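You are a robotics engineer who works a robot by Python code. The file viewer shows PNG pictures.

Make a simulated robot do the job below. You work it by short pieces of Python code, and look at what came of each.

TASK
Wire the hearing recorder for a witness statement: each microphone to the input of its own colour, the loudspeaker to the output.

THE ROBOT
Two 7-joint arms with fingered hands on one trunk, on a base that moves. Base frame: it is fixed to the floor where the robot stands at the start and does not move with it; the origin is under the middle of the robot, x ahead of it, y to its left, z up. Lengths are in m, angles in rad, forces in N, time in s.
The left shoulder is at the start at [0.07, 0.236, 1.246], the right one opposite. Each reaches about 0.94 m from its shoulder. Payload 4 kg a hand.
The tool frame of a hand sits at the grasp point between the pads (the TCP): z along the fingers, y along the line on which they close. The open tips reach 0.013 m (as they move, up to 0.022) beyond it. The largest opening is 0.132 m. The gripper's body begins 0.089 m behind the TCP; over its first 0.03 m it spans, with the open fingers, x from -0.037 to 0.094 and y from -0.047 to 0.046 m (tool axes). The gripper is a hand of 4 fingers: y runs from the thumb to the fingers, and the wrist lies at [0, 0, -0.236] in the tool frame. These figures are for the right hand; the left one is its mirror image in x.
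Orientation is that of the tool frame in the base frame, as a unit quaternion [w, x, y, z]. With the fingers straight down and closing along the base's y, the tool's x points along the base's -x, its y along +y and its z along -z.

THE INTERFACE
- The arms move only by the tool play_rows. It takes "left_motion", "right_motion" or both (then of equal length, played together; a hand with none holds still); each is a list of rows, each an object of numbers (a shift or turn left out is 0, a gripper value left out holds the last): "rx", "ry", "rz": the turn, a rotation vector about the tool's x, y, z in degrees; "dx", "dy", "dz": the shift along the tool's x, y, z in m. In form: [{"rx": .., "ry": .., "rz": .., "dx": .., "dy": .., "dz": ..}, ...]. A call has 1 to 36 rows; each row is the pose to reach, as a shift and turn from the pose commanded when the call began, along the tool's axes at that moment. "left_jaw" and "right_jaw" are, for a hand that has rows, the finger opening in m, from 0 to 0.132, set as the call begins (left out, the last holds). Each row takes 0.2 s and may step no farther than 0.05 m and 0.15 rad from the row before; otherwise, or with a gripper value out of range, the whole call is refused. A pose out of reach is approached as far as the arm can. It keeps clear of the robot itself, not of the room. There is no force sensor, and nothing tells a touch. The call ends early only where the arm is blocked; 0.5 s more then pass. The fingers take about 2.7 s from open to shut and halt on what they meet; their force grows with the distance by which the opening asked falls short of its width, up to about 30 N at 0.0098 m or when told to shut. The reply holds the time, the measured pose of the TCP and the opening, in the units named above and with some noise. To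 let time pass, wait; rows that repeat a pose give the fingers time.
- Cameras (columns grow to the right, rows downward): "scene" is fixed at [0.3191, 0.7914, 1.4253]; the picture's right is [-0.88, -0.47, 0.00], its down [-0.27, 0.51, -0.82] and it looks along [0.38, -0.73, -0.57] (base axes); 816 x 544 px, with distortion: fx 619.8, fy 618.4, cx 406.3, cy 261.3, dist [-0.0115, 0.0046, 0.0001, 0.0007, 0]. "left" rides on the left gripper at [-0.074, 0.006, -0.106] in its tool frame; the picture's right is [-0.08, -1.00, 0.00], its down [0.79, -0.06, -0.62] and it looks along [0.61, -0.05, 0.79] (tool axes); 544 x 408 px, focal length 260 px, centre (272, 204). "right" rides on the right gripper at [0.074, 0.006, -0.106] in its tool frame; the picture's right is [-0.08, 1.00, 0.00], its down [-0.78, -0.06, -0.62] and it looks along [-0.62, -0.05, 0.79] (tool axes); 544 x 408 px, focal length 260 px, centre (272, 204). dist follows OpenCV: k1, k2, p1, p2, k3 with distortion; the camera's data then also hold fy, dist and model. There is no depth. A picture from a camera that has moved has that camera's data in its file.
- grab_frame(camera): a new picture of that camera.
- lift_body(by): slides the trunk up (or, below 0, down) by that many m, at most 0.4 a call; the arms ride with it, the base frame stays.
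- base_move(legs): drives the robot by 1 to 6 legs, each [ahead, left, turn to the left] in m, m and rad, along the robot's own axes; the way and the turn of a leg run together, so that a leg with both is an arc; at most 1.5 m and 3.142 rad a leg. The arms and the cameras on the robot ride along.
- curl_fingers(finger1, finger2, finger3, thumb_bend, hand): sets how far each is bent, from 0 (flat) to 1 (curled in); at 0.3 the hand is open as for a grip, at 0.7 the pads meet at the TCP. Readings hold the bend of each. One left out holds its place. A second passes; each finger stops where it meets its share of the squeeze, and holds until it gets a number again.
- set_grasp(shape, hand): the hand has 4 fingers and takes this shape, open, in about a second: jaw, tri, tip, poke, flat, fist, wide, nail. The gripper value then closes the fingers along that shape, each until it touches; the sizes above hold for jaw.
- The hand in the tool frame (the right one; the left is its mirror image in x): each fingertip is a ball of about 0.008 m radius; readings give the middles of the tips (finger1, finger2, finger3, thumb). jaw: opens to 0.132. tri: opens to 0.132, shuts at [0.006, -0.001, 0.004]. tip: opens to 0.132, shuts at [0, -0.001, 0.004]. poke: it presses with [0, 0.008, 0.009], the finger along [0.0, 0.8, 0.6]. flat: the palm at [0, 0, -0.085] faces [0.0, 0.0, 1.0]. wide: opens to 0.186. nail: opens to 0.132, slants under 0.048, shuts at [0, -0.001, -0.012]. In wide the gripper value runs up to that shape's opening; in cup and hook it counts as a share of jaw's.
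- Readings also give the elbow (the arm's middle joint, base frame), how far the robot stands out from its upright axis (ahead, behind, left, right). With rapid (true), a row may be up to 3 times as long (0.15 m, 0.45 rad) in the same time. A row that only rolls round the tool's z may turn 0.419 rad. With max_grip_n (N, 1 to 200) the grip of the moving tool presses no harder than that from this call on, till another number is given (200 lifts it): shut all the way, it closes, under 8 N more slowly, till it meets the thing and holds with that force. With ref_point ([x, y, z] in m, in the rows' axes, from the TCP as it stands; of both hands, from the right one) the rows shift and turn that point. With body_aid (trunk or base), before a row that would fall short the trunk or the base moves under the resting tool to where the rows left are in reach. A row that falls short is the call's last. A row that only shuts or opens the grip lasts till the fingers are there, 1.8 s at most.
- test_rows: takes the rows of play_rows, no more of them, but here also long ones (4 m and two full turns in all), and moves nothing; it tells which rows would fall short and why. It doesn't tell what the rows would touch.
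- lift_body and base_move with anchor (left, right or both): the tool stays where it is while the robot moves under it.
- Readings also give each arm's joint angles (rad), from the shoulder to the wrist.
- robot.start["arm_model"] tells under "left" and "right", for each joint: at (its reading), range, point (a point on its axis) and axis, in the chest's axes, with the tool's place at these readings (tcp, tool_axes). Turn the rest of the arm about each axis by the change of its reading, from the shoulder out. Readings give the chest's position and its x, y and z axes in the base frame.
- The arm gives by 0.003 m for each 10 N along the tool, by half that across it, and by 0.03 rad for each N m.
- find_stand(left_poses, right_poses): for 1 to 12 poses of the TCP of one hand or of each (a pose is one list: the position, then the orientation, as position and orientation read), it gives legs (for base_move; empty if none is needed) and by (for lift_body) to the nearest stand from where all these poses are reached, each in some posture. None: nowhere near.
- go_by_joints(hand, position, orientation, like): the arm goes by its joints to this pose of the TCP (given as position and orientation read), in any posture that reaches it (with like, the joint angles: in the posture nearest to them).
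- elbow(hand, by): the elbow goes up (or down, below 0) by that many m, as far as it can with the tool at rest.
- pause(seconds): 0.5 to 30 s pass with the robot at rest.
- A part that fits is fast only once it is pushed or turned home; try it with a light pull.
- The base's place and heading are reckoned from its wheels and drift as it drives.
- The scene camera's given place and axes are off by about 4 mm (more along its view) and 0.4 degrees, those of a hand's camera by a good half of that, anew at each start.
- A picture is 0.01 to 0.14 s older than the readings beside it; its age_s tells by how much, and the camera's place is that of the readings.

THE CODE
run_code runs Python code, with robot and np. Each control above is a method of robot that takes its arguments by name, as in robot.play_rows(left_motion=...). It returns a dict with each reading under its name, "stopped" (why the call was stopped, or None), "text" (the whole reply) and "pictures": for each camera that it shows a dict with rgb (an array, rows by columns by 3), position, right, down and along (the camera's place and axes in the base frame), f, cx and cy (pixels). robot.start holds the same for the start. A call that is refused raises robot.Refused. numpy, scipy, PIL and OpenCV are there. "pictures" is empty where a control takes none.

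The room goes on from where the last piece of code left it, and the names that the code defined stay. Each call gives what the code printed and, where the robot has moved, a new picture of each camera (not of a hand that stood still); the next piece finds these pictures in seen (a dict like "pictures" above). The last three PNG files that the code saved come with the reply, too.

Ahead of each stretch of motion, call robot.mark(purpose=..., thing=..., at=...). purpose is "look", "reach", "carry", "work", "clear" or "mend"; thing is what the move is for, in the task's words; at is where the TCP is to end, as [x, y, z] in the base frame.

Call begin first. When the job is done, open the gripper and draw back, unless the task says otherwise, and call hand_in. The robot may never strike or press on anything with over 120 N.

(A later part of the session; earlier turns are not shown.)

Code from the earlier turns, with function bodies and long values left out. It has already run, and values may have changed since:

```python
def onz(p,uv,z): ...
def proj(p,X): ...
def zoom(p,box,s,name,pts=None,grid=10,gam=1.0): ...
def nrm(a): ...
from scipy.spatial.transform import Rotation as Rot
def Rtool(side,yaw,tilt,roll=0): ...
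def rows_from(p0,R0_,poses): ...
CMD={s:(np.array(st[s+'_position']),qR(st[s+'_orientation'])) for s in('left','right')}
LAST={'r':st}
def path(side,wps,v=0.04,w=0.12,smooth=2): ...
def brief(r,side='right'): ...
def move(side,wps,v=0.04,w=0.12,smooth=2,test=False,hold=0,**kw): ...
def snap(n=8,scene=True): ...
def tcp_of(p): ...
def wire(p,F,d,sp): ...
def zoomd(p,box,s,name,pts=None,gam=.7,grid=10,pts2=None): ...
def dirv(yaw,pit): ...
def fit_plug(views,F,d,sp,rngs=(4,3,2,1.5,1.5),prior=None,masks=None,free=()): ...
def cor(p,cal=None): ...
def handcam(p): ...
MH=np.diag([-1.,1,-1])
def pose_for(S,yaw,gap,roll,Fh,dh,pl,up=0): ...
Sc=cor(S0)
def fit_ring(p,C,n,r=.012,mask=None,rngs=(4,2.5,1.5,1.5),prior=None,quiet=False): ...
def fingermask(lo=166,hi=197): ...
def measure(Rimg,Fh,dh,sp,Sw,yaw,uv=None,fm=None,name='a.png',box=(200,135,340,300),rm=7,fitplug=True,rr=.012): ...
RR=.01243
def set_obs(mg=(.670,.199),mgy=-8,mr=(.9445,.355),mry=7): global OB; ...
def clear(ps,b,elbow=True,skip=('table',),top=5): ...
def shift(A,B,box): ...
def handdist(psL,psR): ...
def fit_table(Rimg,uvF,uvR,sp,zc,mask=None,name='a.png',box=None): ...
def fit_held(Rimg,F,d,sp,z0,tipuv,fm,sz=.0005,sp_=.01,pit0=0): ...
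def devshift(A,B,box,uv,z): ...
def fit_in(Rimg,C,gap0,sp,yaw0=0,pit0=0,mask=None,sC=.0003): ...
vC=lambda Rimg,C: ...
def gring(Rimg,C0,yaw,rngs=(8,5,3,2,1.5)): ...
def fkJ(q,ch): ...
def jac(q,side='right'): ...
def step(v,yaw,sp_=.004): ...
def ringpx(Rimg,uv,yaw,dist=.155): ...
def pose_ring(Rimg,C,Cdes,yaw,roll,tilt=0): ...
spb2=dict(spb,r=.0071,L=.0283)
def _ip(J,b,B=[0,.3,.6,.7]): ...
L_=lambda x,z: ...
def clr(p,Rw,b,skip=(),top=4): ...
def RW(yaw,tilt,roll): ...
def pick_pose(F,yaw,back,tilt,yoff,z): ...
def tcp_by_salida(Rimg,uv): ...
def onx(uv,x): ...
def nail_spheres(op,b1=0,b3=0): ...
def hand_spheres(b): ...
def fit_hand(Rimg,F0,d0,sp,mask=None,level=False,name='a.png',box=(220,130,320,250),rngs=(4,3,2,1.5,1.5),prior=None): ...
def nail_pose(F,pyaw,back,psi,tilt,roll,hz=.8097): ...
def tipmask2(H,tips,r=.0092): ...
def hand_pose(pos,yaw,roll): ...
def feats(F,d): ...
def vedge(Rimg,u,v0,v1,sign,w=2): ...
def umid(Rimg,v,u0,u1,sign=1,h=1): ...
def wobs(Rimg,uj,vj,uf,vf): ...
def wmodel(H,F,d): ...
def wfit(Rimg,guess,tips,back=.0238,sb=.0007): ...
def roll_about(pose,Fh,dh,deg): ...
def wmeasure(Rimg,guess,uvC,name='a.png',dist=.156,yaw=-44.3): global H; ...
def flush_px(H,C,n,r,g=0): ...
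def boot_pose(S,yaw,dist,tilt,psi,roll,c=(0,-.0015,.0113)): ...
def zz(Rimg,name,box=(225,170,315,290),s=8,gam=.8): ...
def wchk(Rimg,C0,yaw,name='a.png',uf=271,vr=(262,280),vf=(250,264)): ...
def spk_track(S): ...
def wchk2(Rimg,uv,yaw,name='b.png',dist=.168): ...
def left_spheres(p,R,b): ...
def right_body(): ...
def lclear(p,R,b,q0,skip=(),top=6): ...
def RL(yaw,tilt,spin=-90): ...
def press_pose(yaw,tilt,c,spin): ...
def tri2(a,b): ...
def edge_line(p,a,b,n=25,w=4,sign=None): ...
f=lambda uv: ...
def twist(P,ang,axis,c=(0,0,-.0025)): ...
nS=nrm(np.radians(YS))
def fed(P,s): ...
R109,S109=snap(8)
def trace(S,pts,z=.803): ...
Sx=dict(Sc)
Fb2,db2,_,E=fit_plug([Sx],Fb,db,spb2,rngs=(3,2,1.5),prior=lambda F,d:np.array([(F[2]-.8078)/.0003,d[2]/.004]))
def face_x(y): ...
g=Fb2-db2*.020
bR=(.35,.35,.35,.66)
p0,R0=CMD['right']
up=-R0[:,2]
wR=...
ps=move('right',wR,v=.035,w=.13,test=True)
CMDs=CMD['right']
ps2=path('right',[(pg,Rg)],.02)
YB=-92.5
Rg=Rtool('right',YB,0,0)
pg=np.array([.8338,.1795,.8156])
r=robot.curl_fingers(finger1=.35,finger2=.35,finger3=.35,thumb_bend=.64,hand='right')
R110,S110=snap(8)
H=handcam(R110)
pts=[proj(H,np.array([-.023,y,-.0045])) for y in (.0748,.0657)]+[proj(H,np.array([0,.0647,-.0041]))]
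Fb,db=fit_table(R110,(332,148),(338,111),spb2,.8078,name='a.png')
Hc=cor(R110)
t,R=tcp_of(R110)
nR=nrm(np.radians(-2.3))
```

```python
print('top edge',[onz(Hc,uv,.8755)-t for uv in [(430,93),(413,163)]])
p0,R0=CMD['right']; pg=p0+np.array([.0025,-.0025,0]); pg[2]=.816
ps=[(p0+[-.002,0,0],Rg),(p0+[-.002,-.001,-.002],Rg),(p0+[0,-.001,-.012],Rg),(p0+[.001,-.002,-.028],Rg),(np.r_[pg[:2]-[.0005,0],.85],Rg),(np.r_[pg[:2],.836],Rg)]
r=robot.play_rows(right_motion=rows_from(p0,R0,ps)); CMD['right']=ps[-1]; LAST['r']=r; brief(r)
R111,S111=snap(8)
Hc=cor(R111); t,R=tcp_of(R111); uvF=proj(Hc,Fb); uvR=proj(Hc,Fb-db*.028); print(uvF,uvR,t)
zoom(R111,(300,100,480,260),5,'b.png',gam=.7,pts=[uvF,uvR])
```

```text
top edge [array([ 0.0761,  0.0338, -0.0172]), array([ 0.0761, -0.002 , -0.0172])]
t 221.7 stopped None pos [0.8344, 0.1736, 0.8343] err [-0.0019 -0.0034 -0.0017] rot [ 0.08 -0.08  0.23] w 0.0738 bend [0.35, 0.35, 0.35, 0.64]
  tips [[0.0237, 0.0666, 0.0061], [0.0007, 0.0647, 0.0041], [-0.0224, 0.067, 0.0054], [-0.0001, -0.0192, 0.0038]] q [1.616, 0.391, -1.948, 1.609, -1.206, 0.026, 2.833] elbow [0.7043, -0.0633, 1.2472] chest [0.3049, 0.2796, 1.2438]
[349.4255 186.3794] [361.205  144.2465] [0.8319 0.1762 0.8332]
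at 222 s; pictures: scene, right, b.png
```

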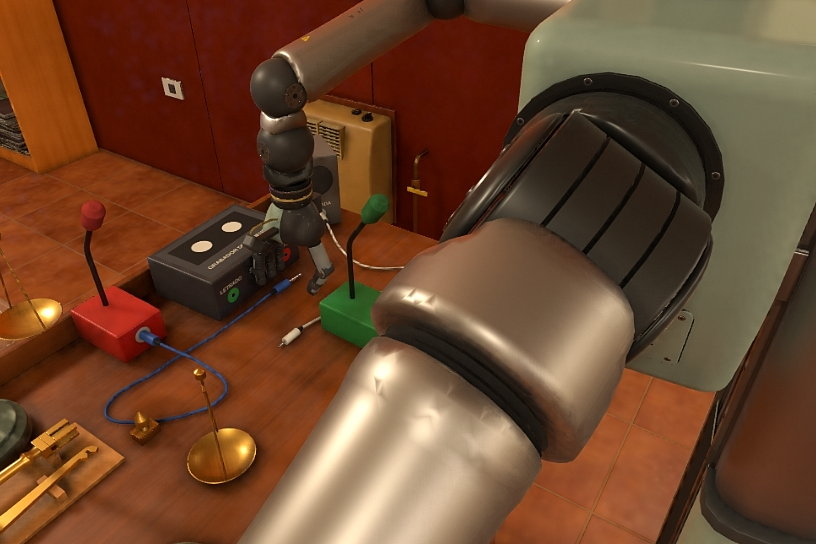

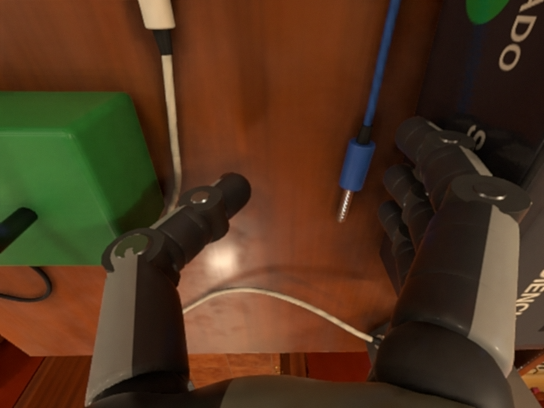

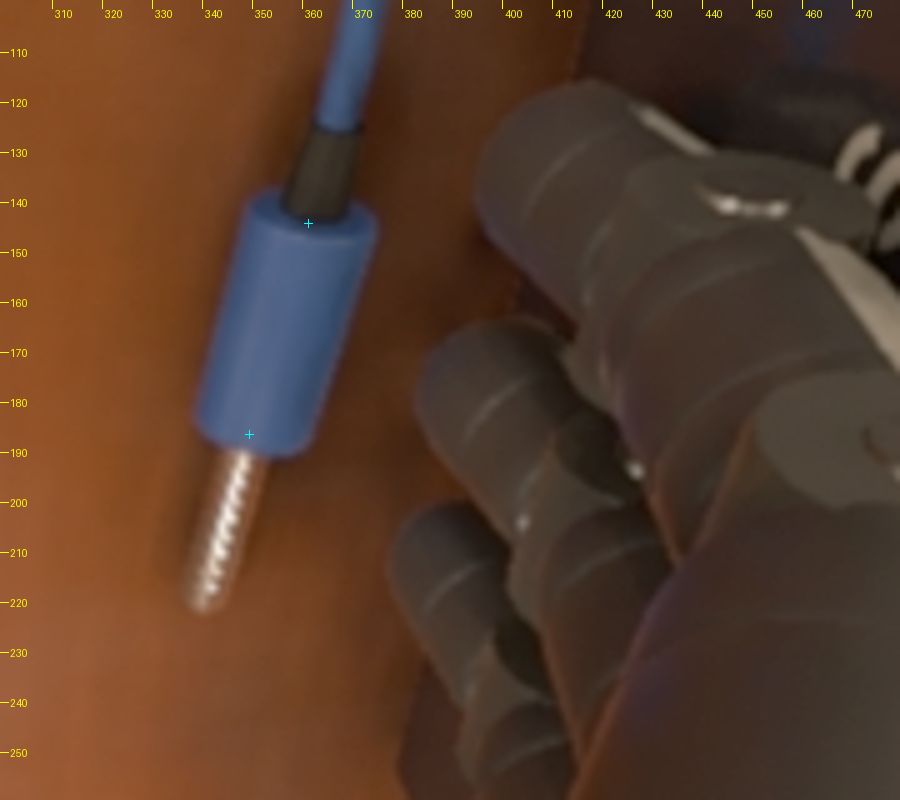

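```python
Fb1,db1=fit_table(R111,(349.5,185),(361.5,142),spb2,.8068,name='a.png')
Rw=R@MH; print('F hand',Rw.T@(Fb1-t),'d',Rw.T@db1)
e=edge_line(R111,(427,60),(417,105)); print([Rw.T@(onz(Hc,uv,Fb1[2]-.0071)-t) for uv in e])
print(Rw.T@(onz(Hc,(379.5,250),Fb1[2]-.0071)-t))
print(devshift(S109,S111,(150,205,225,300),(190,250),.87))
```

```text
len 0.028082076169680878
F [0.8789 0.1563 0.8048] yaw -99.5 pitch -0.01 rms 0.26 {}
F hand [ 0.0181  0.0478 -0.0285] d [ 0.9923 -0.1239  0.0035]
[array([-0.0467,  0.0794, -0.0358]), array([-0.0256,  0.0796, -0.0358])]
[ 0.0883  0.0803 -0.0354]
(array([0., 0., 0.]), 1.0)
at 222 s; pictures: a.png
```

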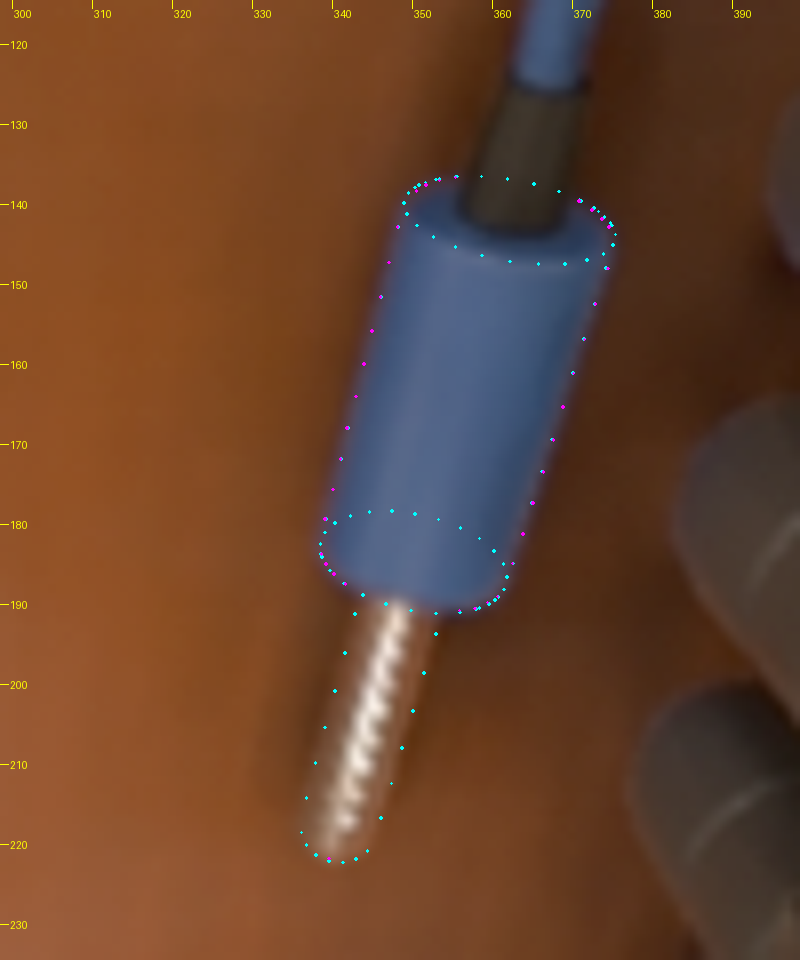

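```python
p0,R0=CMD['right']; pg=p0+np.array([.002,.0015,0]); pg[2]=.8165
r=move('right',[(np.r_[pg[:2],.828],Rg),(pg,Rg)],v=.008,smooth=1)
robot.mark(purpose='work',thing="red microphone's cable, rake its free plug away from the recorder",at=list(map(float,pg)))
r=robot.curl_fingers(finger1=.56,finger2=.62,finger3=.56,hand='right'); LAST['r']=r; brief(r)
R112,S112=snap(8)
zoom(R112,(200,100,380,280),5,'b.png',gam=.7)
```

```text
t 222.8 stopped None pos [0.8353, 0.1762, 0.8155] err [-0.003  -0.0023 -0.001 ] rot [ 0.07 -0.57  0.07] w 0.0686 bend [0.38, 0.37, 0.37, 0.64]
  tips [[0.022, 0.0611, 0.0055], [0.0001, 0.0626, 0.007], [-0.0226, 0.0634, 0.0058], [-0.0001, -0.0192, 0.0038]] q [1.581, 0.375, -1.958, 1.574, -1.182, 0.0, 2.817] elbow [0.7084, -0.0547, 1.2343] chest [0.3051, 0.2796, 1.2438]
t 224.1 stopped None pos [0.8391, 0.1775, 0.8161] err [ 0.0008 -0.001  -0.0004] rot [ 0.16 -0.17 -0.09] w 0.0448 bend [0.53, 0.47, 0.45, 0.64]
  tips [[0.0231, 0.0353, 0.0069], [0.0003, 0.0454, 0.0069], [-0.0228, 0.0486, 0.0072], [0.0001, -0.0198, 0.0029]] q [1.581, 0.374, -1.957, 1.564, -1.185, 0.009, 2.812] elbow [0.7081, -0.059, 1.2362] chest [0.3056, 0.2806, 1.2446]
at 224 s; pictures: scene, right, b.png
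```

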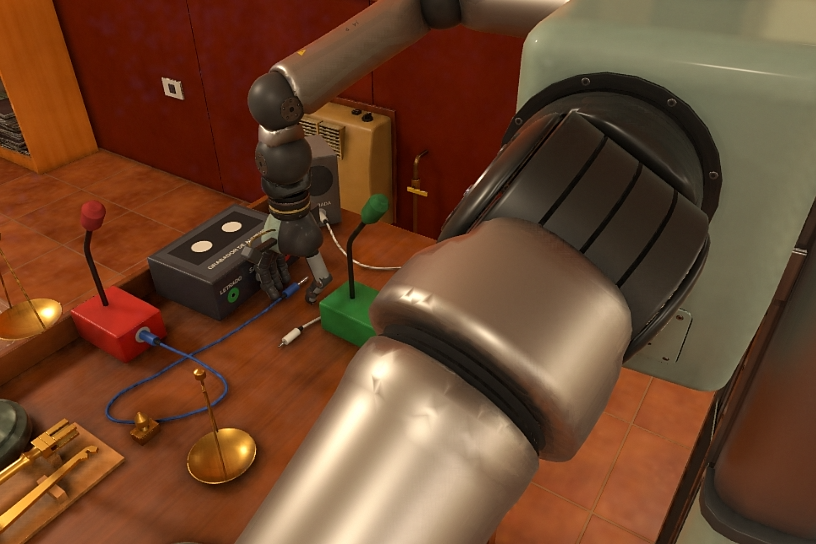

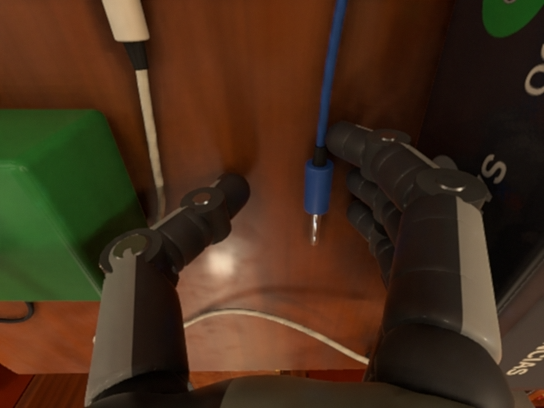

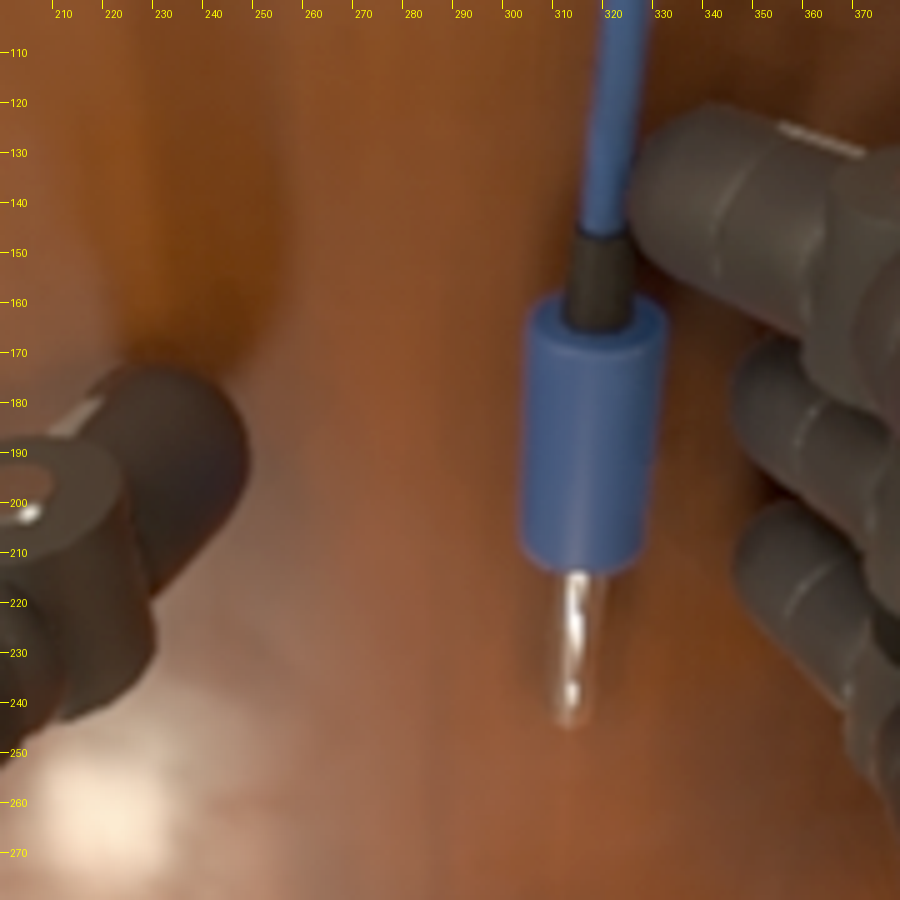

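```python
print('rec',devshift(S109,S112,(150,205,225,300),(190,250),.87))
Hc=cor(R112); t,R=tcp_of(R112); Rw=R@MH
Fb2,db2=fit_table(R112,(315.5,207),(319,163),spb2,.8068,name='a.png')
print('F hand',Rw.T@(Fb2-t),'d',Rw.T@db2,t)
e=edge_line(R112,(443,20),(423,115)); print([Rw.T@(onz(Hc,uv,Fb2[2]-.0071)-t) for uv in e])
```

```text
rec (array([0., 0., 0.]), 1.0)
len 0.027729859652325328
F [0.8607 0.1563 0.8037] yaw -94.13 pitch -0.01 rms 0.35 {}
F hand [ 0.0199  0.0242 -0.0106] d [ 0.9996 -0.0288  0.0031] [0.8373 0.1772 0.8144]
[array([-0.064 ,  0.0722, -0.0181]), array([-0.0264,  0.076 , -0.018 ])]
at 224 s; pictures: a.png
```

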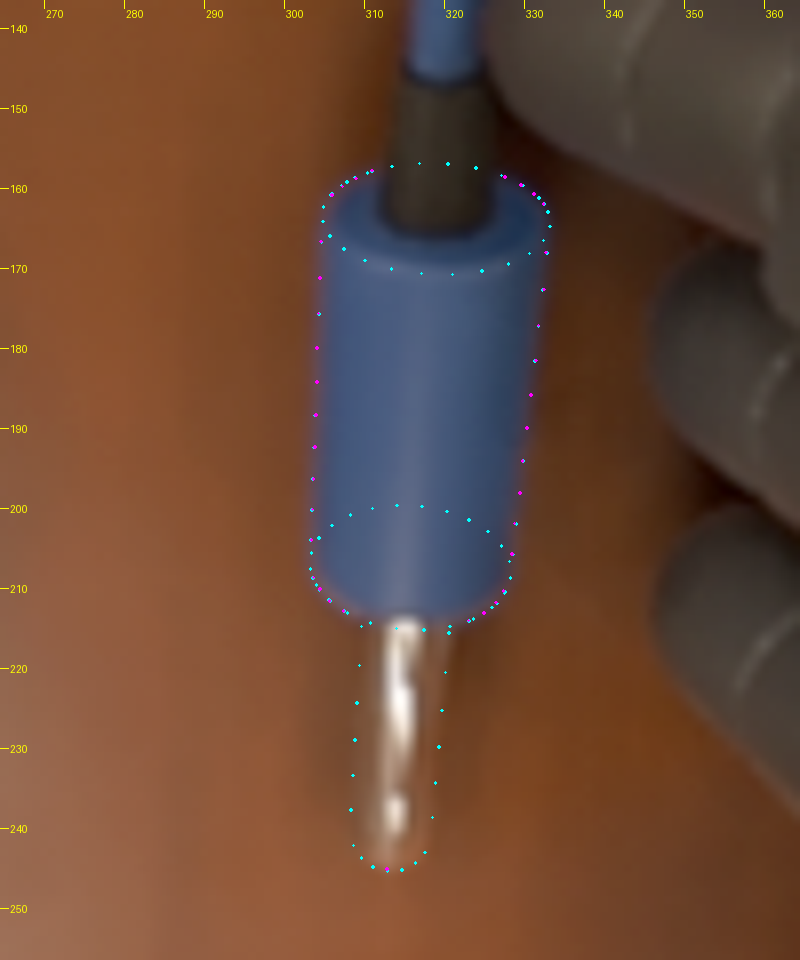

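```python
r=robot.curl_fingers(finger1=.57,finger2=.655,finger3=.57,hand='right'); LAST['r']=r; brief(r)
R113,S113=snap(8)
zoom(R113,(200,100,380,280),5,'b.png',gam=.7)
```

```text
t 225.2 stopped None pos [0.8376, 0.1773, 0.8162] err [-0.0007 -0.0012 -0.0003] rot [ 0.16 -0.    0.07] w 0.0413 bend [0.56, 0.64, 0.58, 0.64]
  tips [[0.0233, 0.0306, 0.0047], [0.0001, 0.0166, 0.0056], [-0.023, 0.0278, 0.0046], [-0.0004, -0.02, 0.0042]] q [1.581, 0.372, -1.957, 1.562, -1.185, 0.012, 2.81] elbow [0.7118, -0.055, 1.2366] chest [0.3057, 0.2806, 1.2446]
at 225 s; pictures: scene, right, b.png
```

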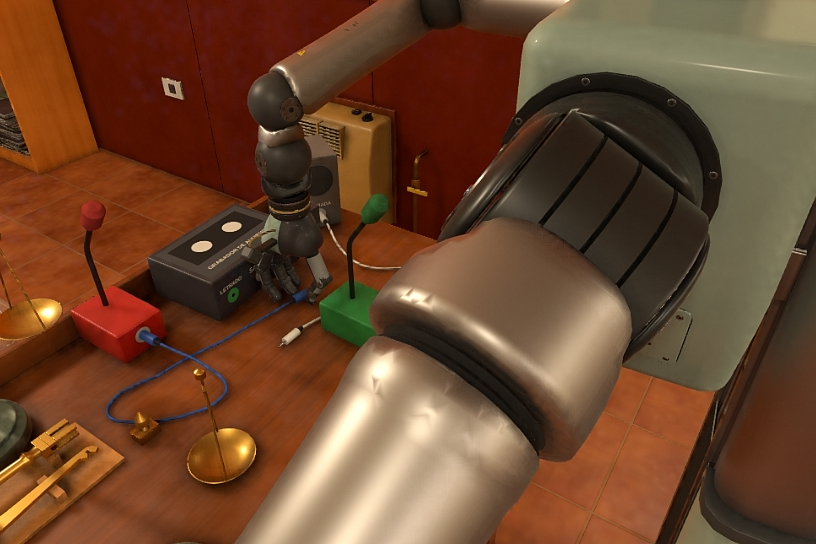

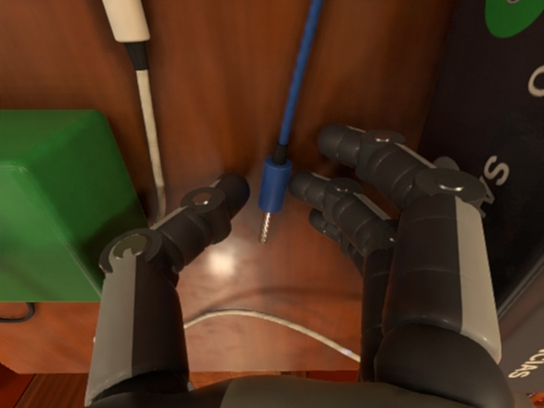

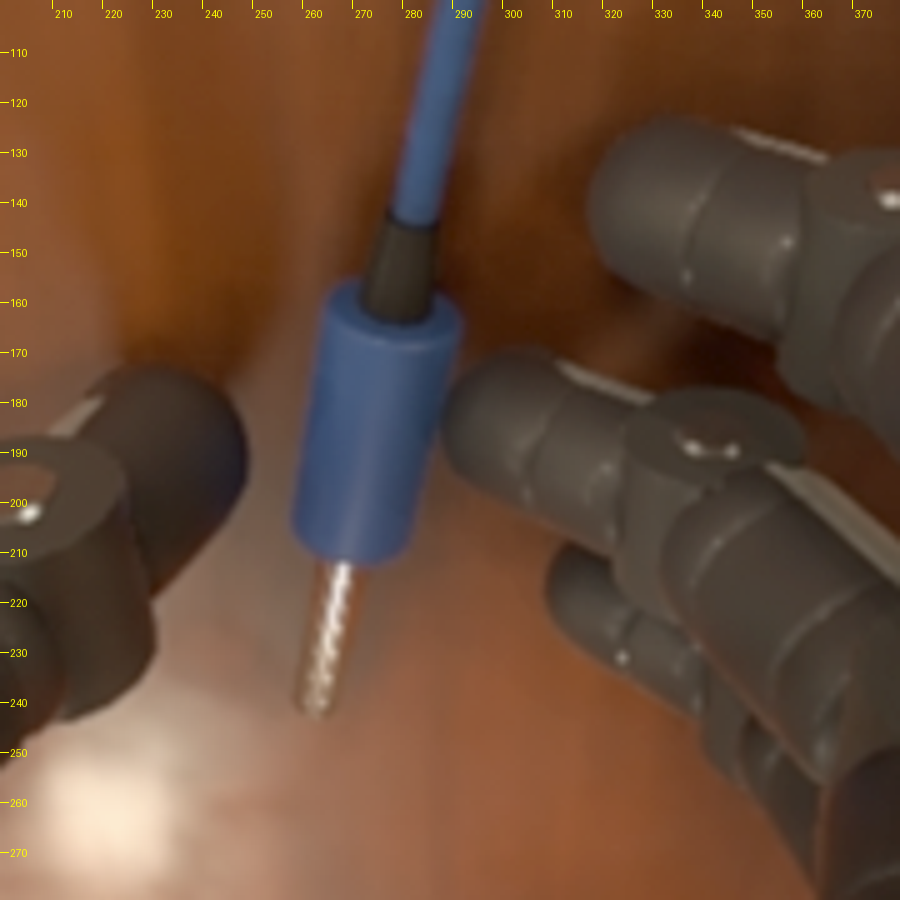

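```python
Hc=cor(R113); t,R=tcp_of(R113); Rw=R@MH
Fb3,db3=fit_table(R113,(270,205),(278.5,161),spb2,.8058,name='a.png',mask=lambda e:np.linalg.norm(e-[303,185],axis=1)>19)
print('F hand',Rw.T@(Fb3-t),'d',Rw.T@db3,t)
```

```text
len 0.028210302112118505
F [0.8328 0.1597 0.8035] yaw -106.03 pitch -0.0 rms 0.27 {}
F hand [ 0.017  -0.0019 -0.0118] d [ 0.9723 -0.2338  0.0012] [0.8355 0.1765 0.8153]
at 225 s; pictures: a.png
```

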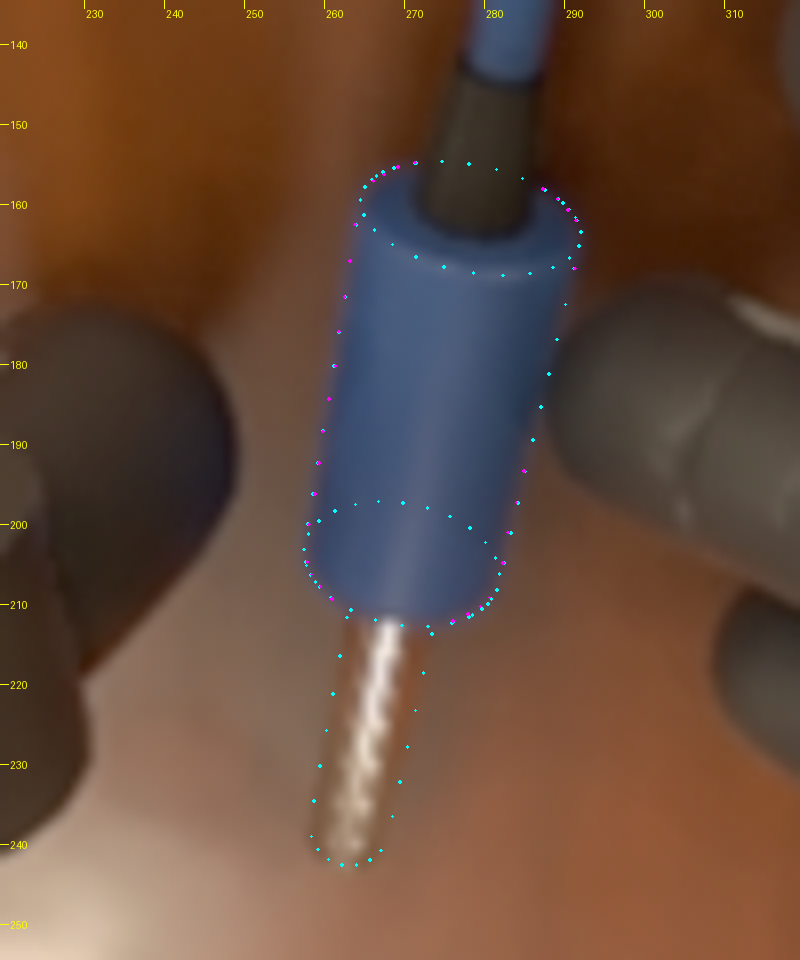

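```python
p0,R0=CMD['right']; YB=-99.5; Rg=Rtool('right',YB,0,0)
pg=p0-db3*.0035+nrm(np.radians(-16))*.0018+[0,0,-.002]
robot.mark(purpose='reach',thing="red microphone's cable, free plug",at=list(map(float,pg)))
ps=move('right',[(pg,Rg)],v=.01,w=.08,test=True)
r=move('right',[(pg,Rg)],v=.01,w=.08)
r=robot.curl_fingers(finger2=.8,thumb_bend=.8,hand='right'); LAST['r']=r; brief(r)
R114,S114=snap(8)
zoom(R114,(200,100,380,280),5,'b.png',gam=.7)
```

```text
3 every row is in reach
right fingertips at the last pose, as now bent (base frame): [[0.876, 0.197, 0.809], [0.858, 0.177, 0.809], [0.864, 0.153, 0.809], [0.822, 0.183, 0.81]]
t 226.5 stopped None pos [0.8428, 0.1805, 0.8154] err [ 0.0018 -0.0009  0.0009] rot [0.1  0.24 0.09] w 0.0409 bend [0.56, 0.65, 0.58, 0.64]
  tips [[0.0233, 0.0306, 0.0047], [-0.0005, 0.0156, 0.0051], [-0.0231, 0.0268, 0.0044], [-0.0004, -0.02, 0.0042]] q [1.564, 0.363, -1.936, 1.534, -1.204, 0.007, 2.915] elbow [0.7096, -0.0501, 1.2307] chest [0.3054, 0.2806, 1.2446]
t 227.6 stopped None pos [0.8428, 0.1798, 0.8149] err [ 0.0018 -0.0016  0.0004] rot [ 0.06 -0.25 -0.07] w 0.0287 bend [0.58, 0.66, 0.59, 0.69]
  tips [[0.0234, 0.0271, 0.0067], [0.0007, 0.0151, 0.0046], [-0.0231, 0.0268, 0.0044], [0.0008, -0.0095, 0.0032]] q [1.566, 0.365, -1.934, 1.539, -1.201, 0.0, 2.918] elbow [0.7091, -0.0508, 1.2328] chest [0.3055, 0.2806, 1.2446]
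at 228 s; pictures: scene, right, b.png
```

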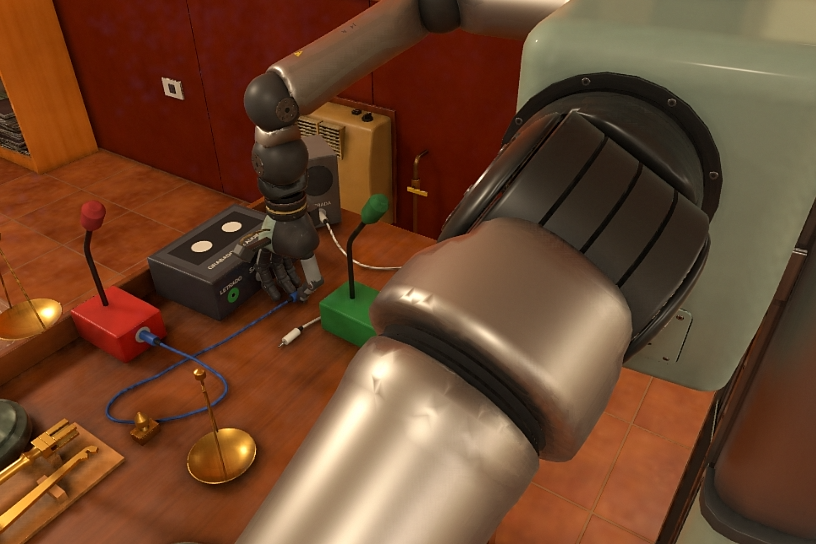

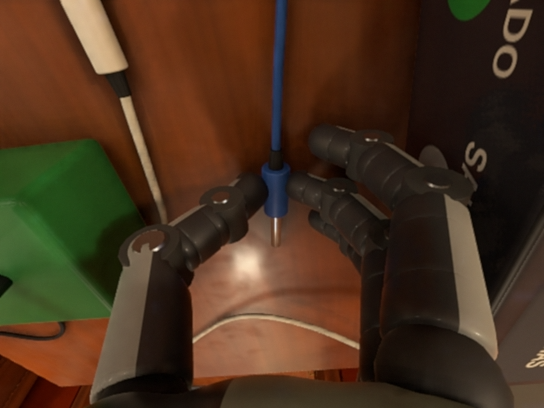

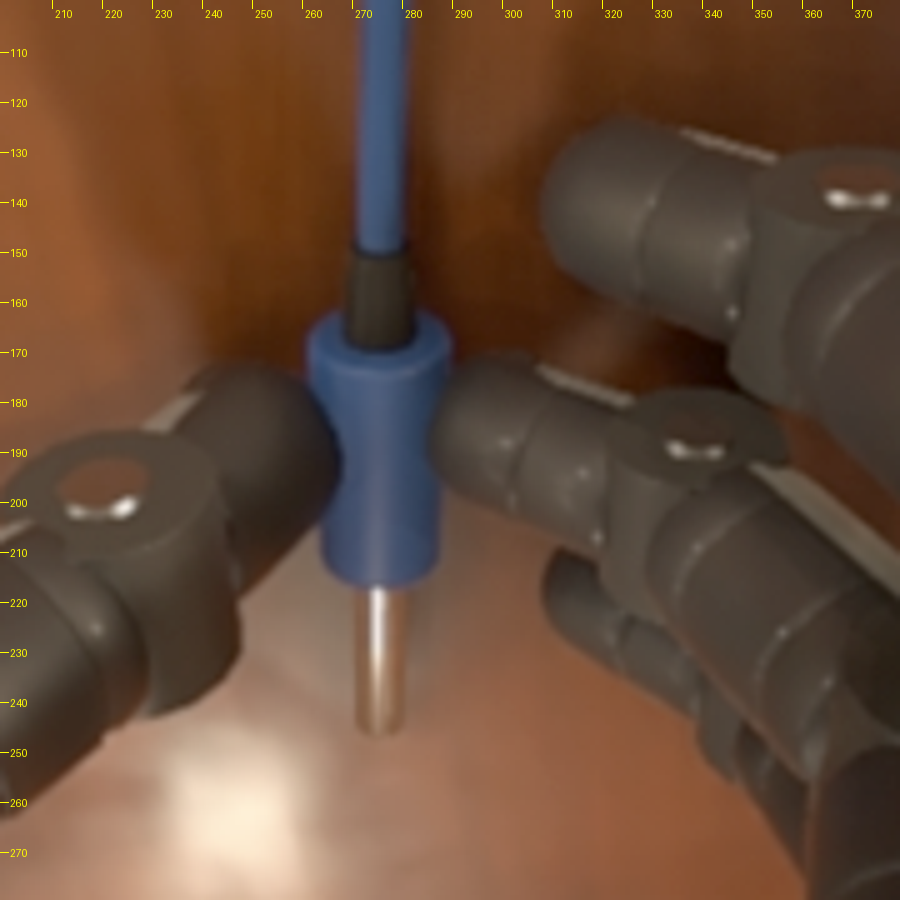

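```python
Fh,dh,up=fit_hand(R114,np.array([.0205,.002,-.009]),dirv(np.radians(-2),0),spb2,mask=fingermask(174,208),level=True,box=(230,140,320,255))
Sred=np.array([.9105,.1214,.830]); YR=-2.3; nR=nrm(np.radians(YR))
OB.pop('b1',None)
p0,R0=CMD['right']
pI,RI=pose_for(Sred,YR,.008,0,Fh,dh,spb2['pl']); print(pI)
wC=[(p0+[-.001,0,.008],R0),(p0+[-.005,-.012,.022],Rtool('right',-92,0,0)),((.838,.135,.842),Rtool('right',-60,0,0)),((.846,.118,.841),Rtool('right',-28,0,0)),(pI,RI)]
ps=move('right',wC,v=.02,w=.16,test=True); clear(ps,(.58,.66,.59,.69),top=6)
print([round(face_x((p+R@MH@(Fh+dh*.0303))[1])-(p+R@MH@(Fh+dh*.0303))[0],3) for p,R in ps])
```

```text
F [ 0.0207  0.0011 -0.0118] yaw -3.66 pitch 0.22 rms 0.09 {}
[0.8516 0.1214 0.8419]
13 every row is in reach
right fingertips at the last pose, as now bent (base frame): [[0.828, 0.146, 0.835], [0.852, 0.135, 0.836], [0.874, 0.147, 0.836], [0.852, 0.11, 0.838]]
13 [('rec', (0.0085, 'f3', 6)), ('gneck', (0.0232, 'cam', 8)), ('gneck2', (0.0232, 'cam', 8)), ('gbase', (0.0273, 'th', 0)), ('ghead', (0.048, 'cam', 8)), ('w1', (0.089, 'th', 12))]
[np.float64(0.078), np.float64(0.074), np.float64(0.067), np.float64(0.058), np.float64(0.05), np.float64(0.042), np.float64(0.033), np.float64(0.026), np.float64(0.019), np.float64(0.014), np.float64(0.011), np.float64(0.008), np.float64(0.007)]
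at 228 s; pictures: scene, a.png
```

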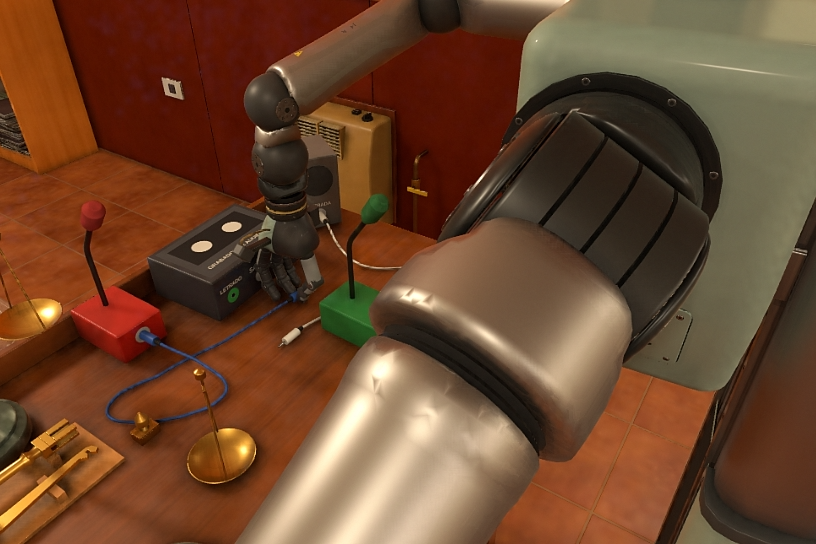

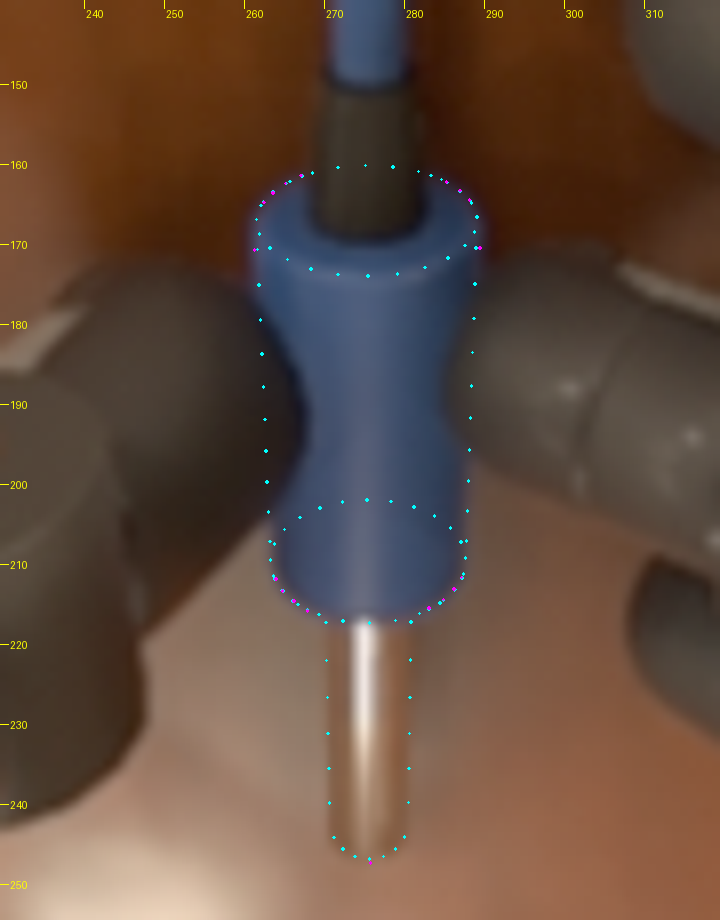

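```python
robot.mark(purpose='carry',thing="red microphone's plug to the red input",at=list(map(float,pI)))
r=move('right',[(p0+[-.001,-.001,.009],R0)],v=.005)
R115,S115=snap(8)
zoom(R115,(230,140,320,255),8,'b.png',gam=.7)
print(shift(R114,R115,(268,150,284,250)))
```

```text
t 228.4 stopped None pos [0.841, 0.1778, 0.8216] err [ 0.001  -0.0026 -0.0019] rot [0.   0.   0.09] w 0.0322 bend [0.56, 0.66, 0.59, 0.69]
  tips [[0.0231, 0.0316, 0.005], [0.0007, 0.0151, 0.0046], [-0.0231, 0.0268, 0.0044], [0.0008, -0.0095, 0.0032]] q [1.607, 0.363, -1.965, 1.564, -1.189, 0.035, 2.941] elbow [0.7095, -0.0536, 1.2414] chest [0.3057, 0.2792, 1.241]
(array([0., 0.]), 0.994)
at 228 s; pictures: scene, right, b.png
```

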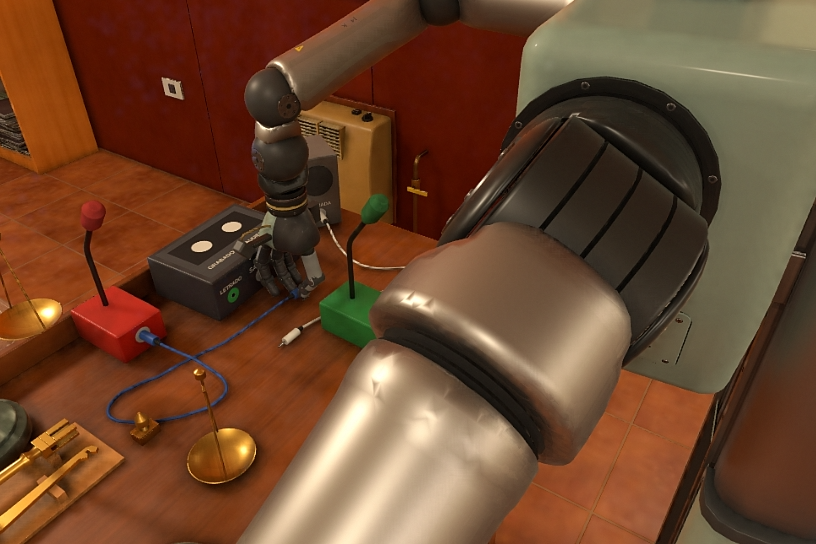

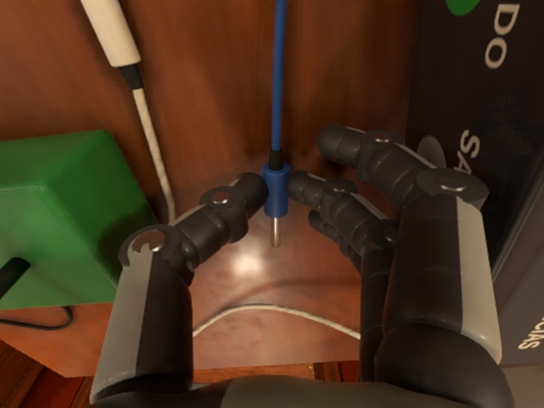

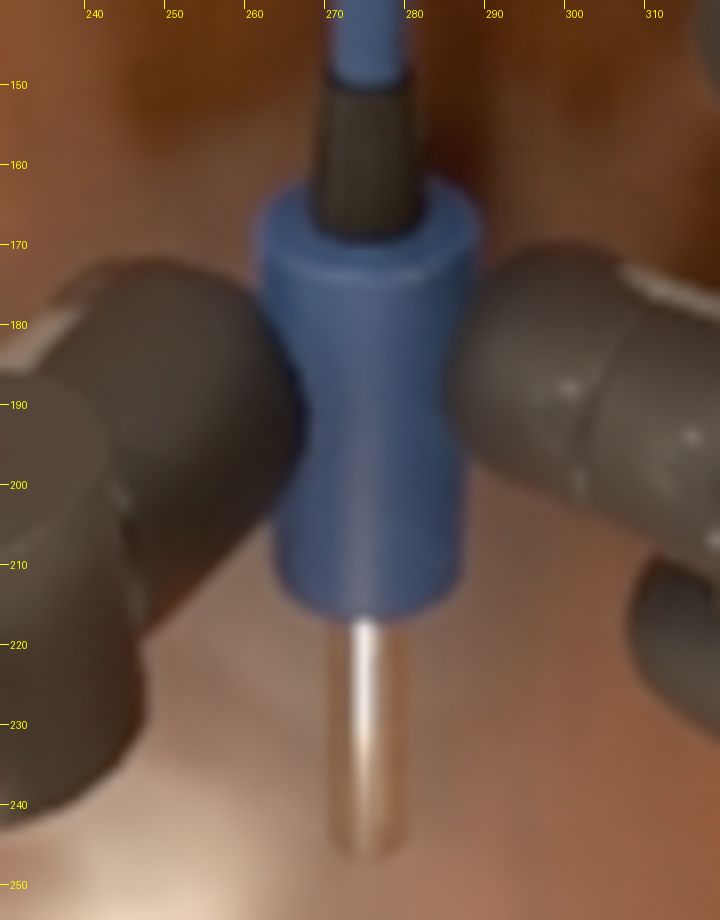

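```python
Fh=np.array([.0197,.0013,-.0103])
pI,RI=pose_for(Sred,YR,.008,0,Fh,dh,spb2['pl']); wC[-1]=(pI,RI)
r=move('right',wC[1:],v=.02,w=.16)
R116,S116=snap(8)
print(shift(R115,R116,(268,150,284,215)))
zoom(R116,(220,140,330,300),6,'b.png',gam=.7)
```

```text
t 231.5 stopped None pos [0.8533, 0.1186, 0.84] err [ 0.0007 -0.0026 -0.0004] rot [-0.12 -0.11  0.13] w 0.0326 bend [0.56, 0.66, 0.59, 0.69]
  tips [[0.0231, 0.0316, 0.005], [0.0007, 0.0151, 0.0046], [-0.0231, 0.0268, 0.0044], [0.0008, -0.0095, 0.0032]] q [1.794, 0.422, -2.22, 1.627, -1.005, 0.175, 1.166] elbow [0.6965, -0.0756, 1.298] chest [0.3059, 0.2803, 1.2429]
(array([1.75, 0.  ]), 0.799)
at 232 s; pictures: scene, right, b.png
```

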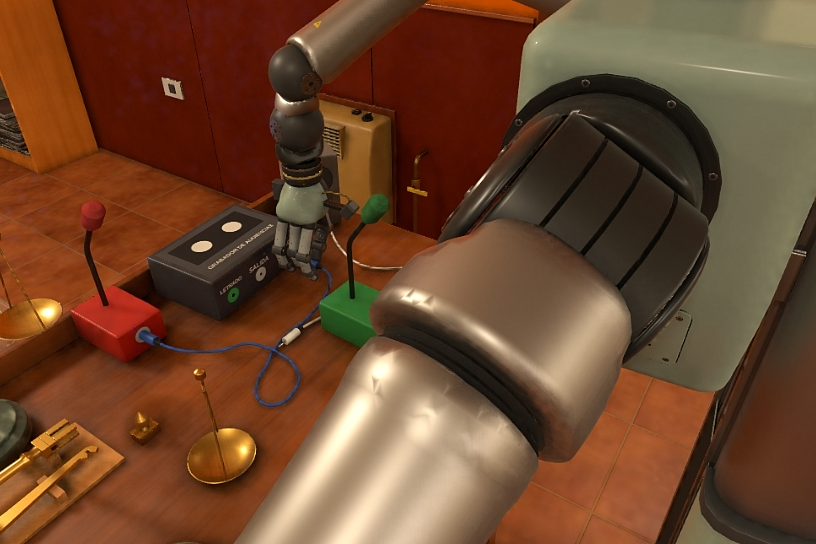

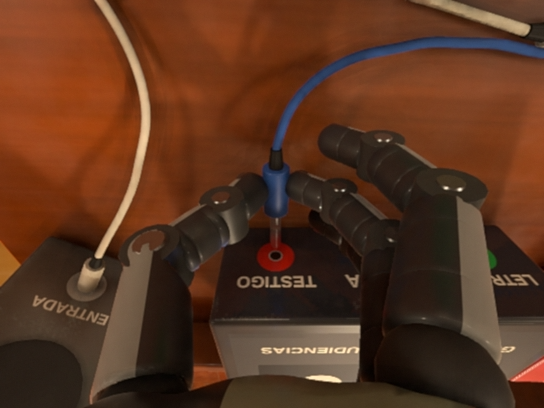

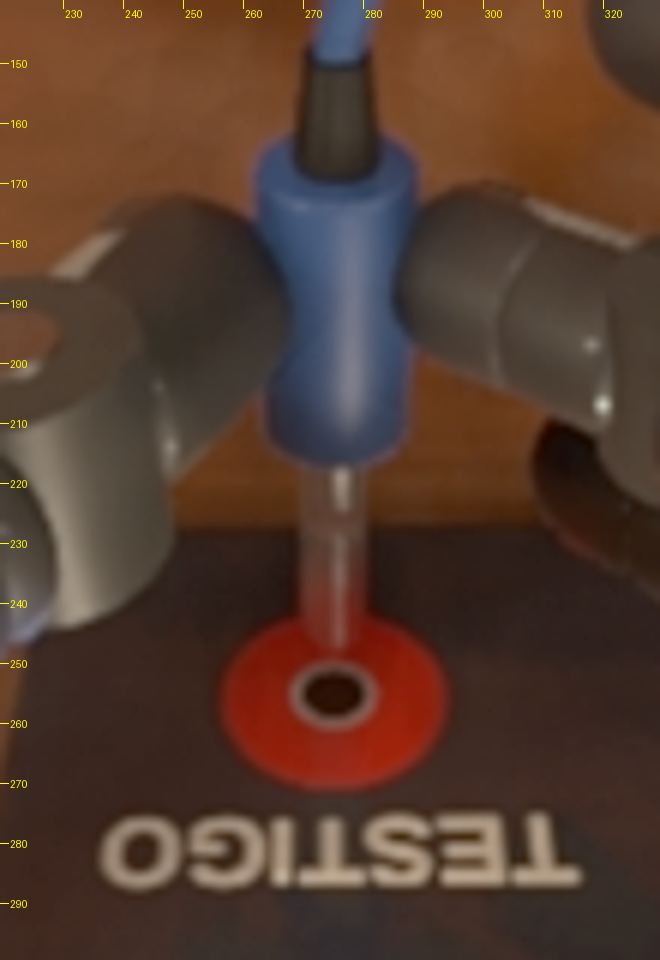

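```python
H=handcam(R116)
F1,d1=fit_held(R116,Fh,dh,spb2,Fh[2],np.array([274.6,243.5]),fingermask(174,207),sz=.001)
F1,d1,C1,off=measure(R116,F1,d1,spb2,Sred,YR,uv=(275,255.5),fitplug=False,rr=RR,box=(235,140,315,280))
print(C1,F1,d1)
```

```text
F [ 0.0204  0.0009 -0.0103] yaw -4.57 pitch 0.19 rms 0.24 {}
predicted C [ 0.0579 -0.0007 -0.0087]
ring [ 0.0578 -0.0017 -0.009 ] rms 0.08 n 35
socket-tip (fwd,left,up) mm [7.21 0.37 1.19]  plug yaw,pitch vs socket [-0.66 -0.06] socket world [0.9105 0.1204 0.8297] tip world [0.9032 0.1203 0.8285]
[ 0.0578 -0.0017 -0.009 ] [ 0.0204  0.0009 -0.0103] [ 0.9968 -0.0798  0.0034]
at 232 s; pictures: a.png
```

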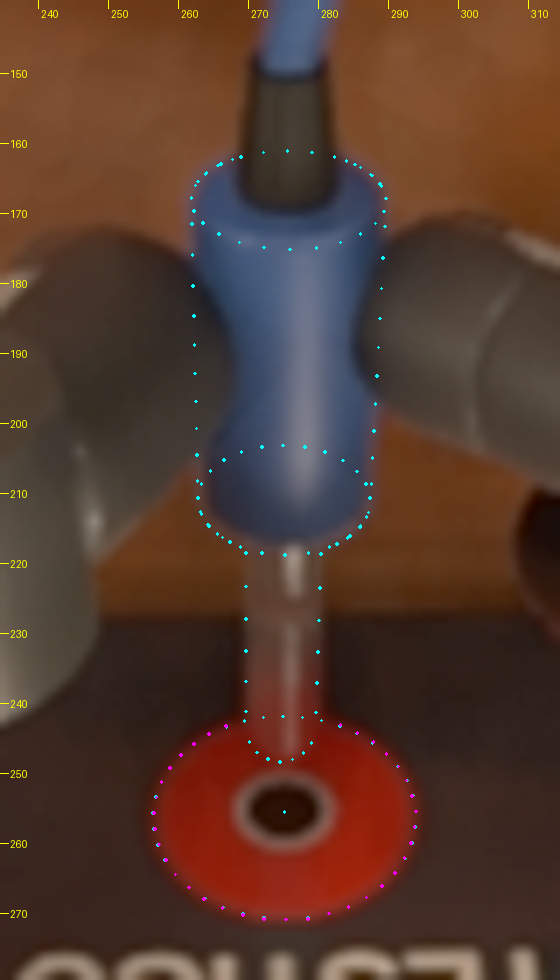

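```python
robot.mark(purpose='work',thing="red microphone's plug into the red input",at=list(map(float,CMD['right'][0]+nR*.021)))
p0,R0=CMD['right']; Rz=Rot.from_euler('z',YR,degrees=True).as_matrix()
r=move('right',[(p0+Rz@[.004,.0004,.0017],R0),(p0+Rz@[.012,.0004,.0017],R0)],v=.004)
R117,S117=snap(8)
H=handcam(R117)
F2,d2,C2,off=measure(R117,F1,d1,spb2,Sred,YR,fitplug=False,rr=RR,box=(235,140,315,280))
print(shift(R116,R117,(268,150,284,220)))
```

```text
t 232.8 stopped None pos [0.8649, 0.12, 0.8419] err [ 0.0003 -0.0011 -0.0002] rot [0.11 0.01 0.13] w 0.0326 bend [0.56, 0.66, 0.59, 0.69]
  tips [[0.0231, 0.0316, 0.005], [0.0007, 0.0151, 0.0046], [-0.0231, 0.0268, 0.0044], [0.0008, -0.0095, 0.0032]] q [1.778, 0.415, -2.196, 1.576, -1.03, 0.188, 1.133] elbow [0.6985, -0.0718, 1.2959] chest [0.3062, 0.2804, 1.2426]
predicted C [ 0.0478  0.0011 -0.0101]
ring [ 0.0463 -0.0011 -0.0116] rms 0.08 n 35
socket-tip (fwd,left,up) mm [-4.29  0.21 -1.33]  plug yaw,pitch vs socket [-0.95 -0.18] socket world [0.9091 0.1192 0.8285] tip world [0.9134 0.1188 0.8299]
(array([ 0. , -0.5]), 0.82)
at 233 s; pictures: scene, right, a.png
```

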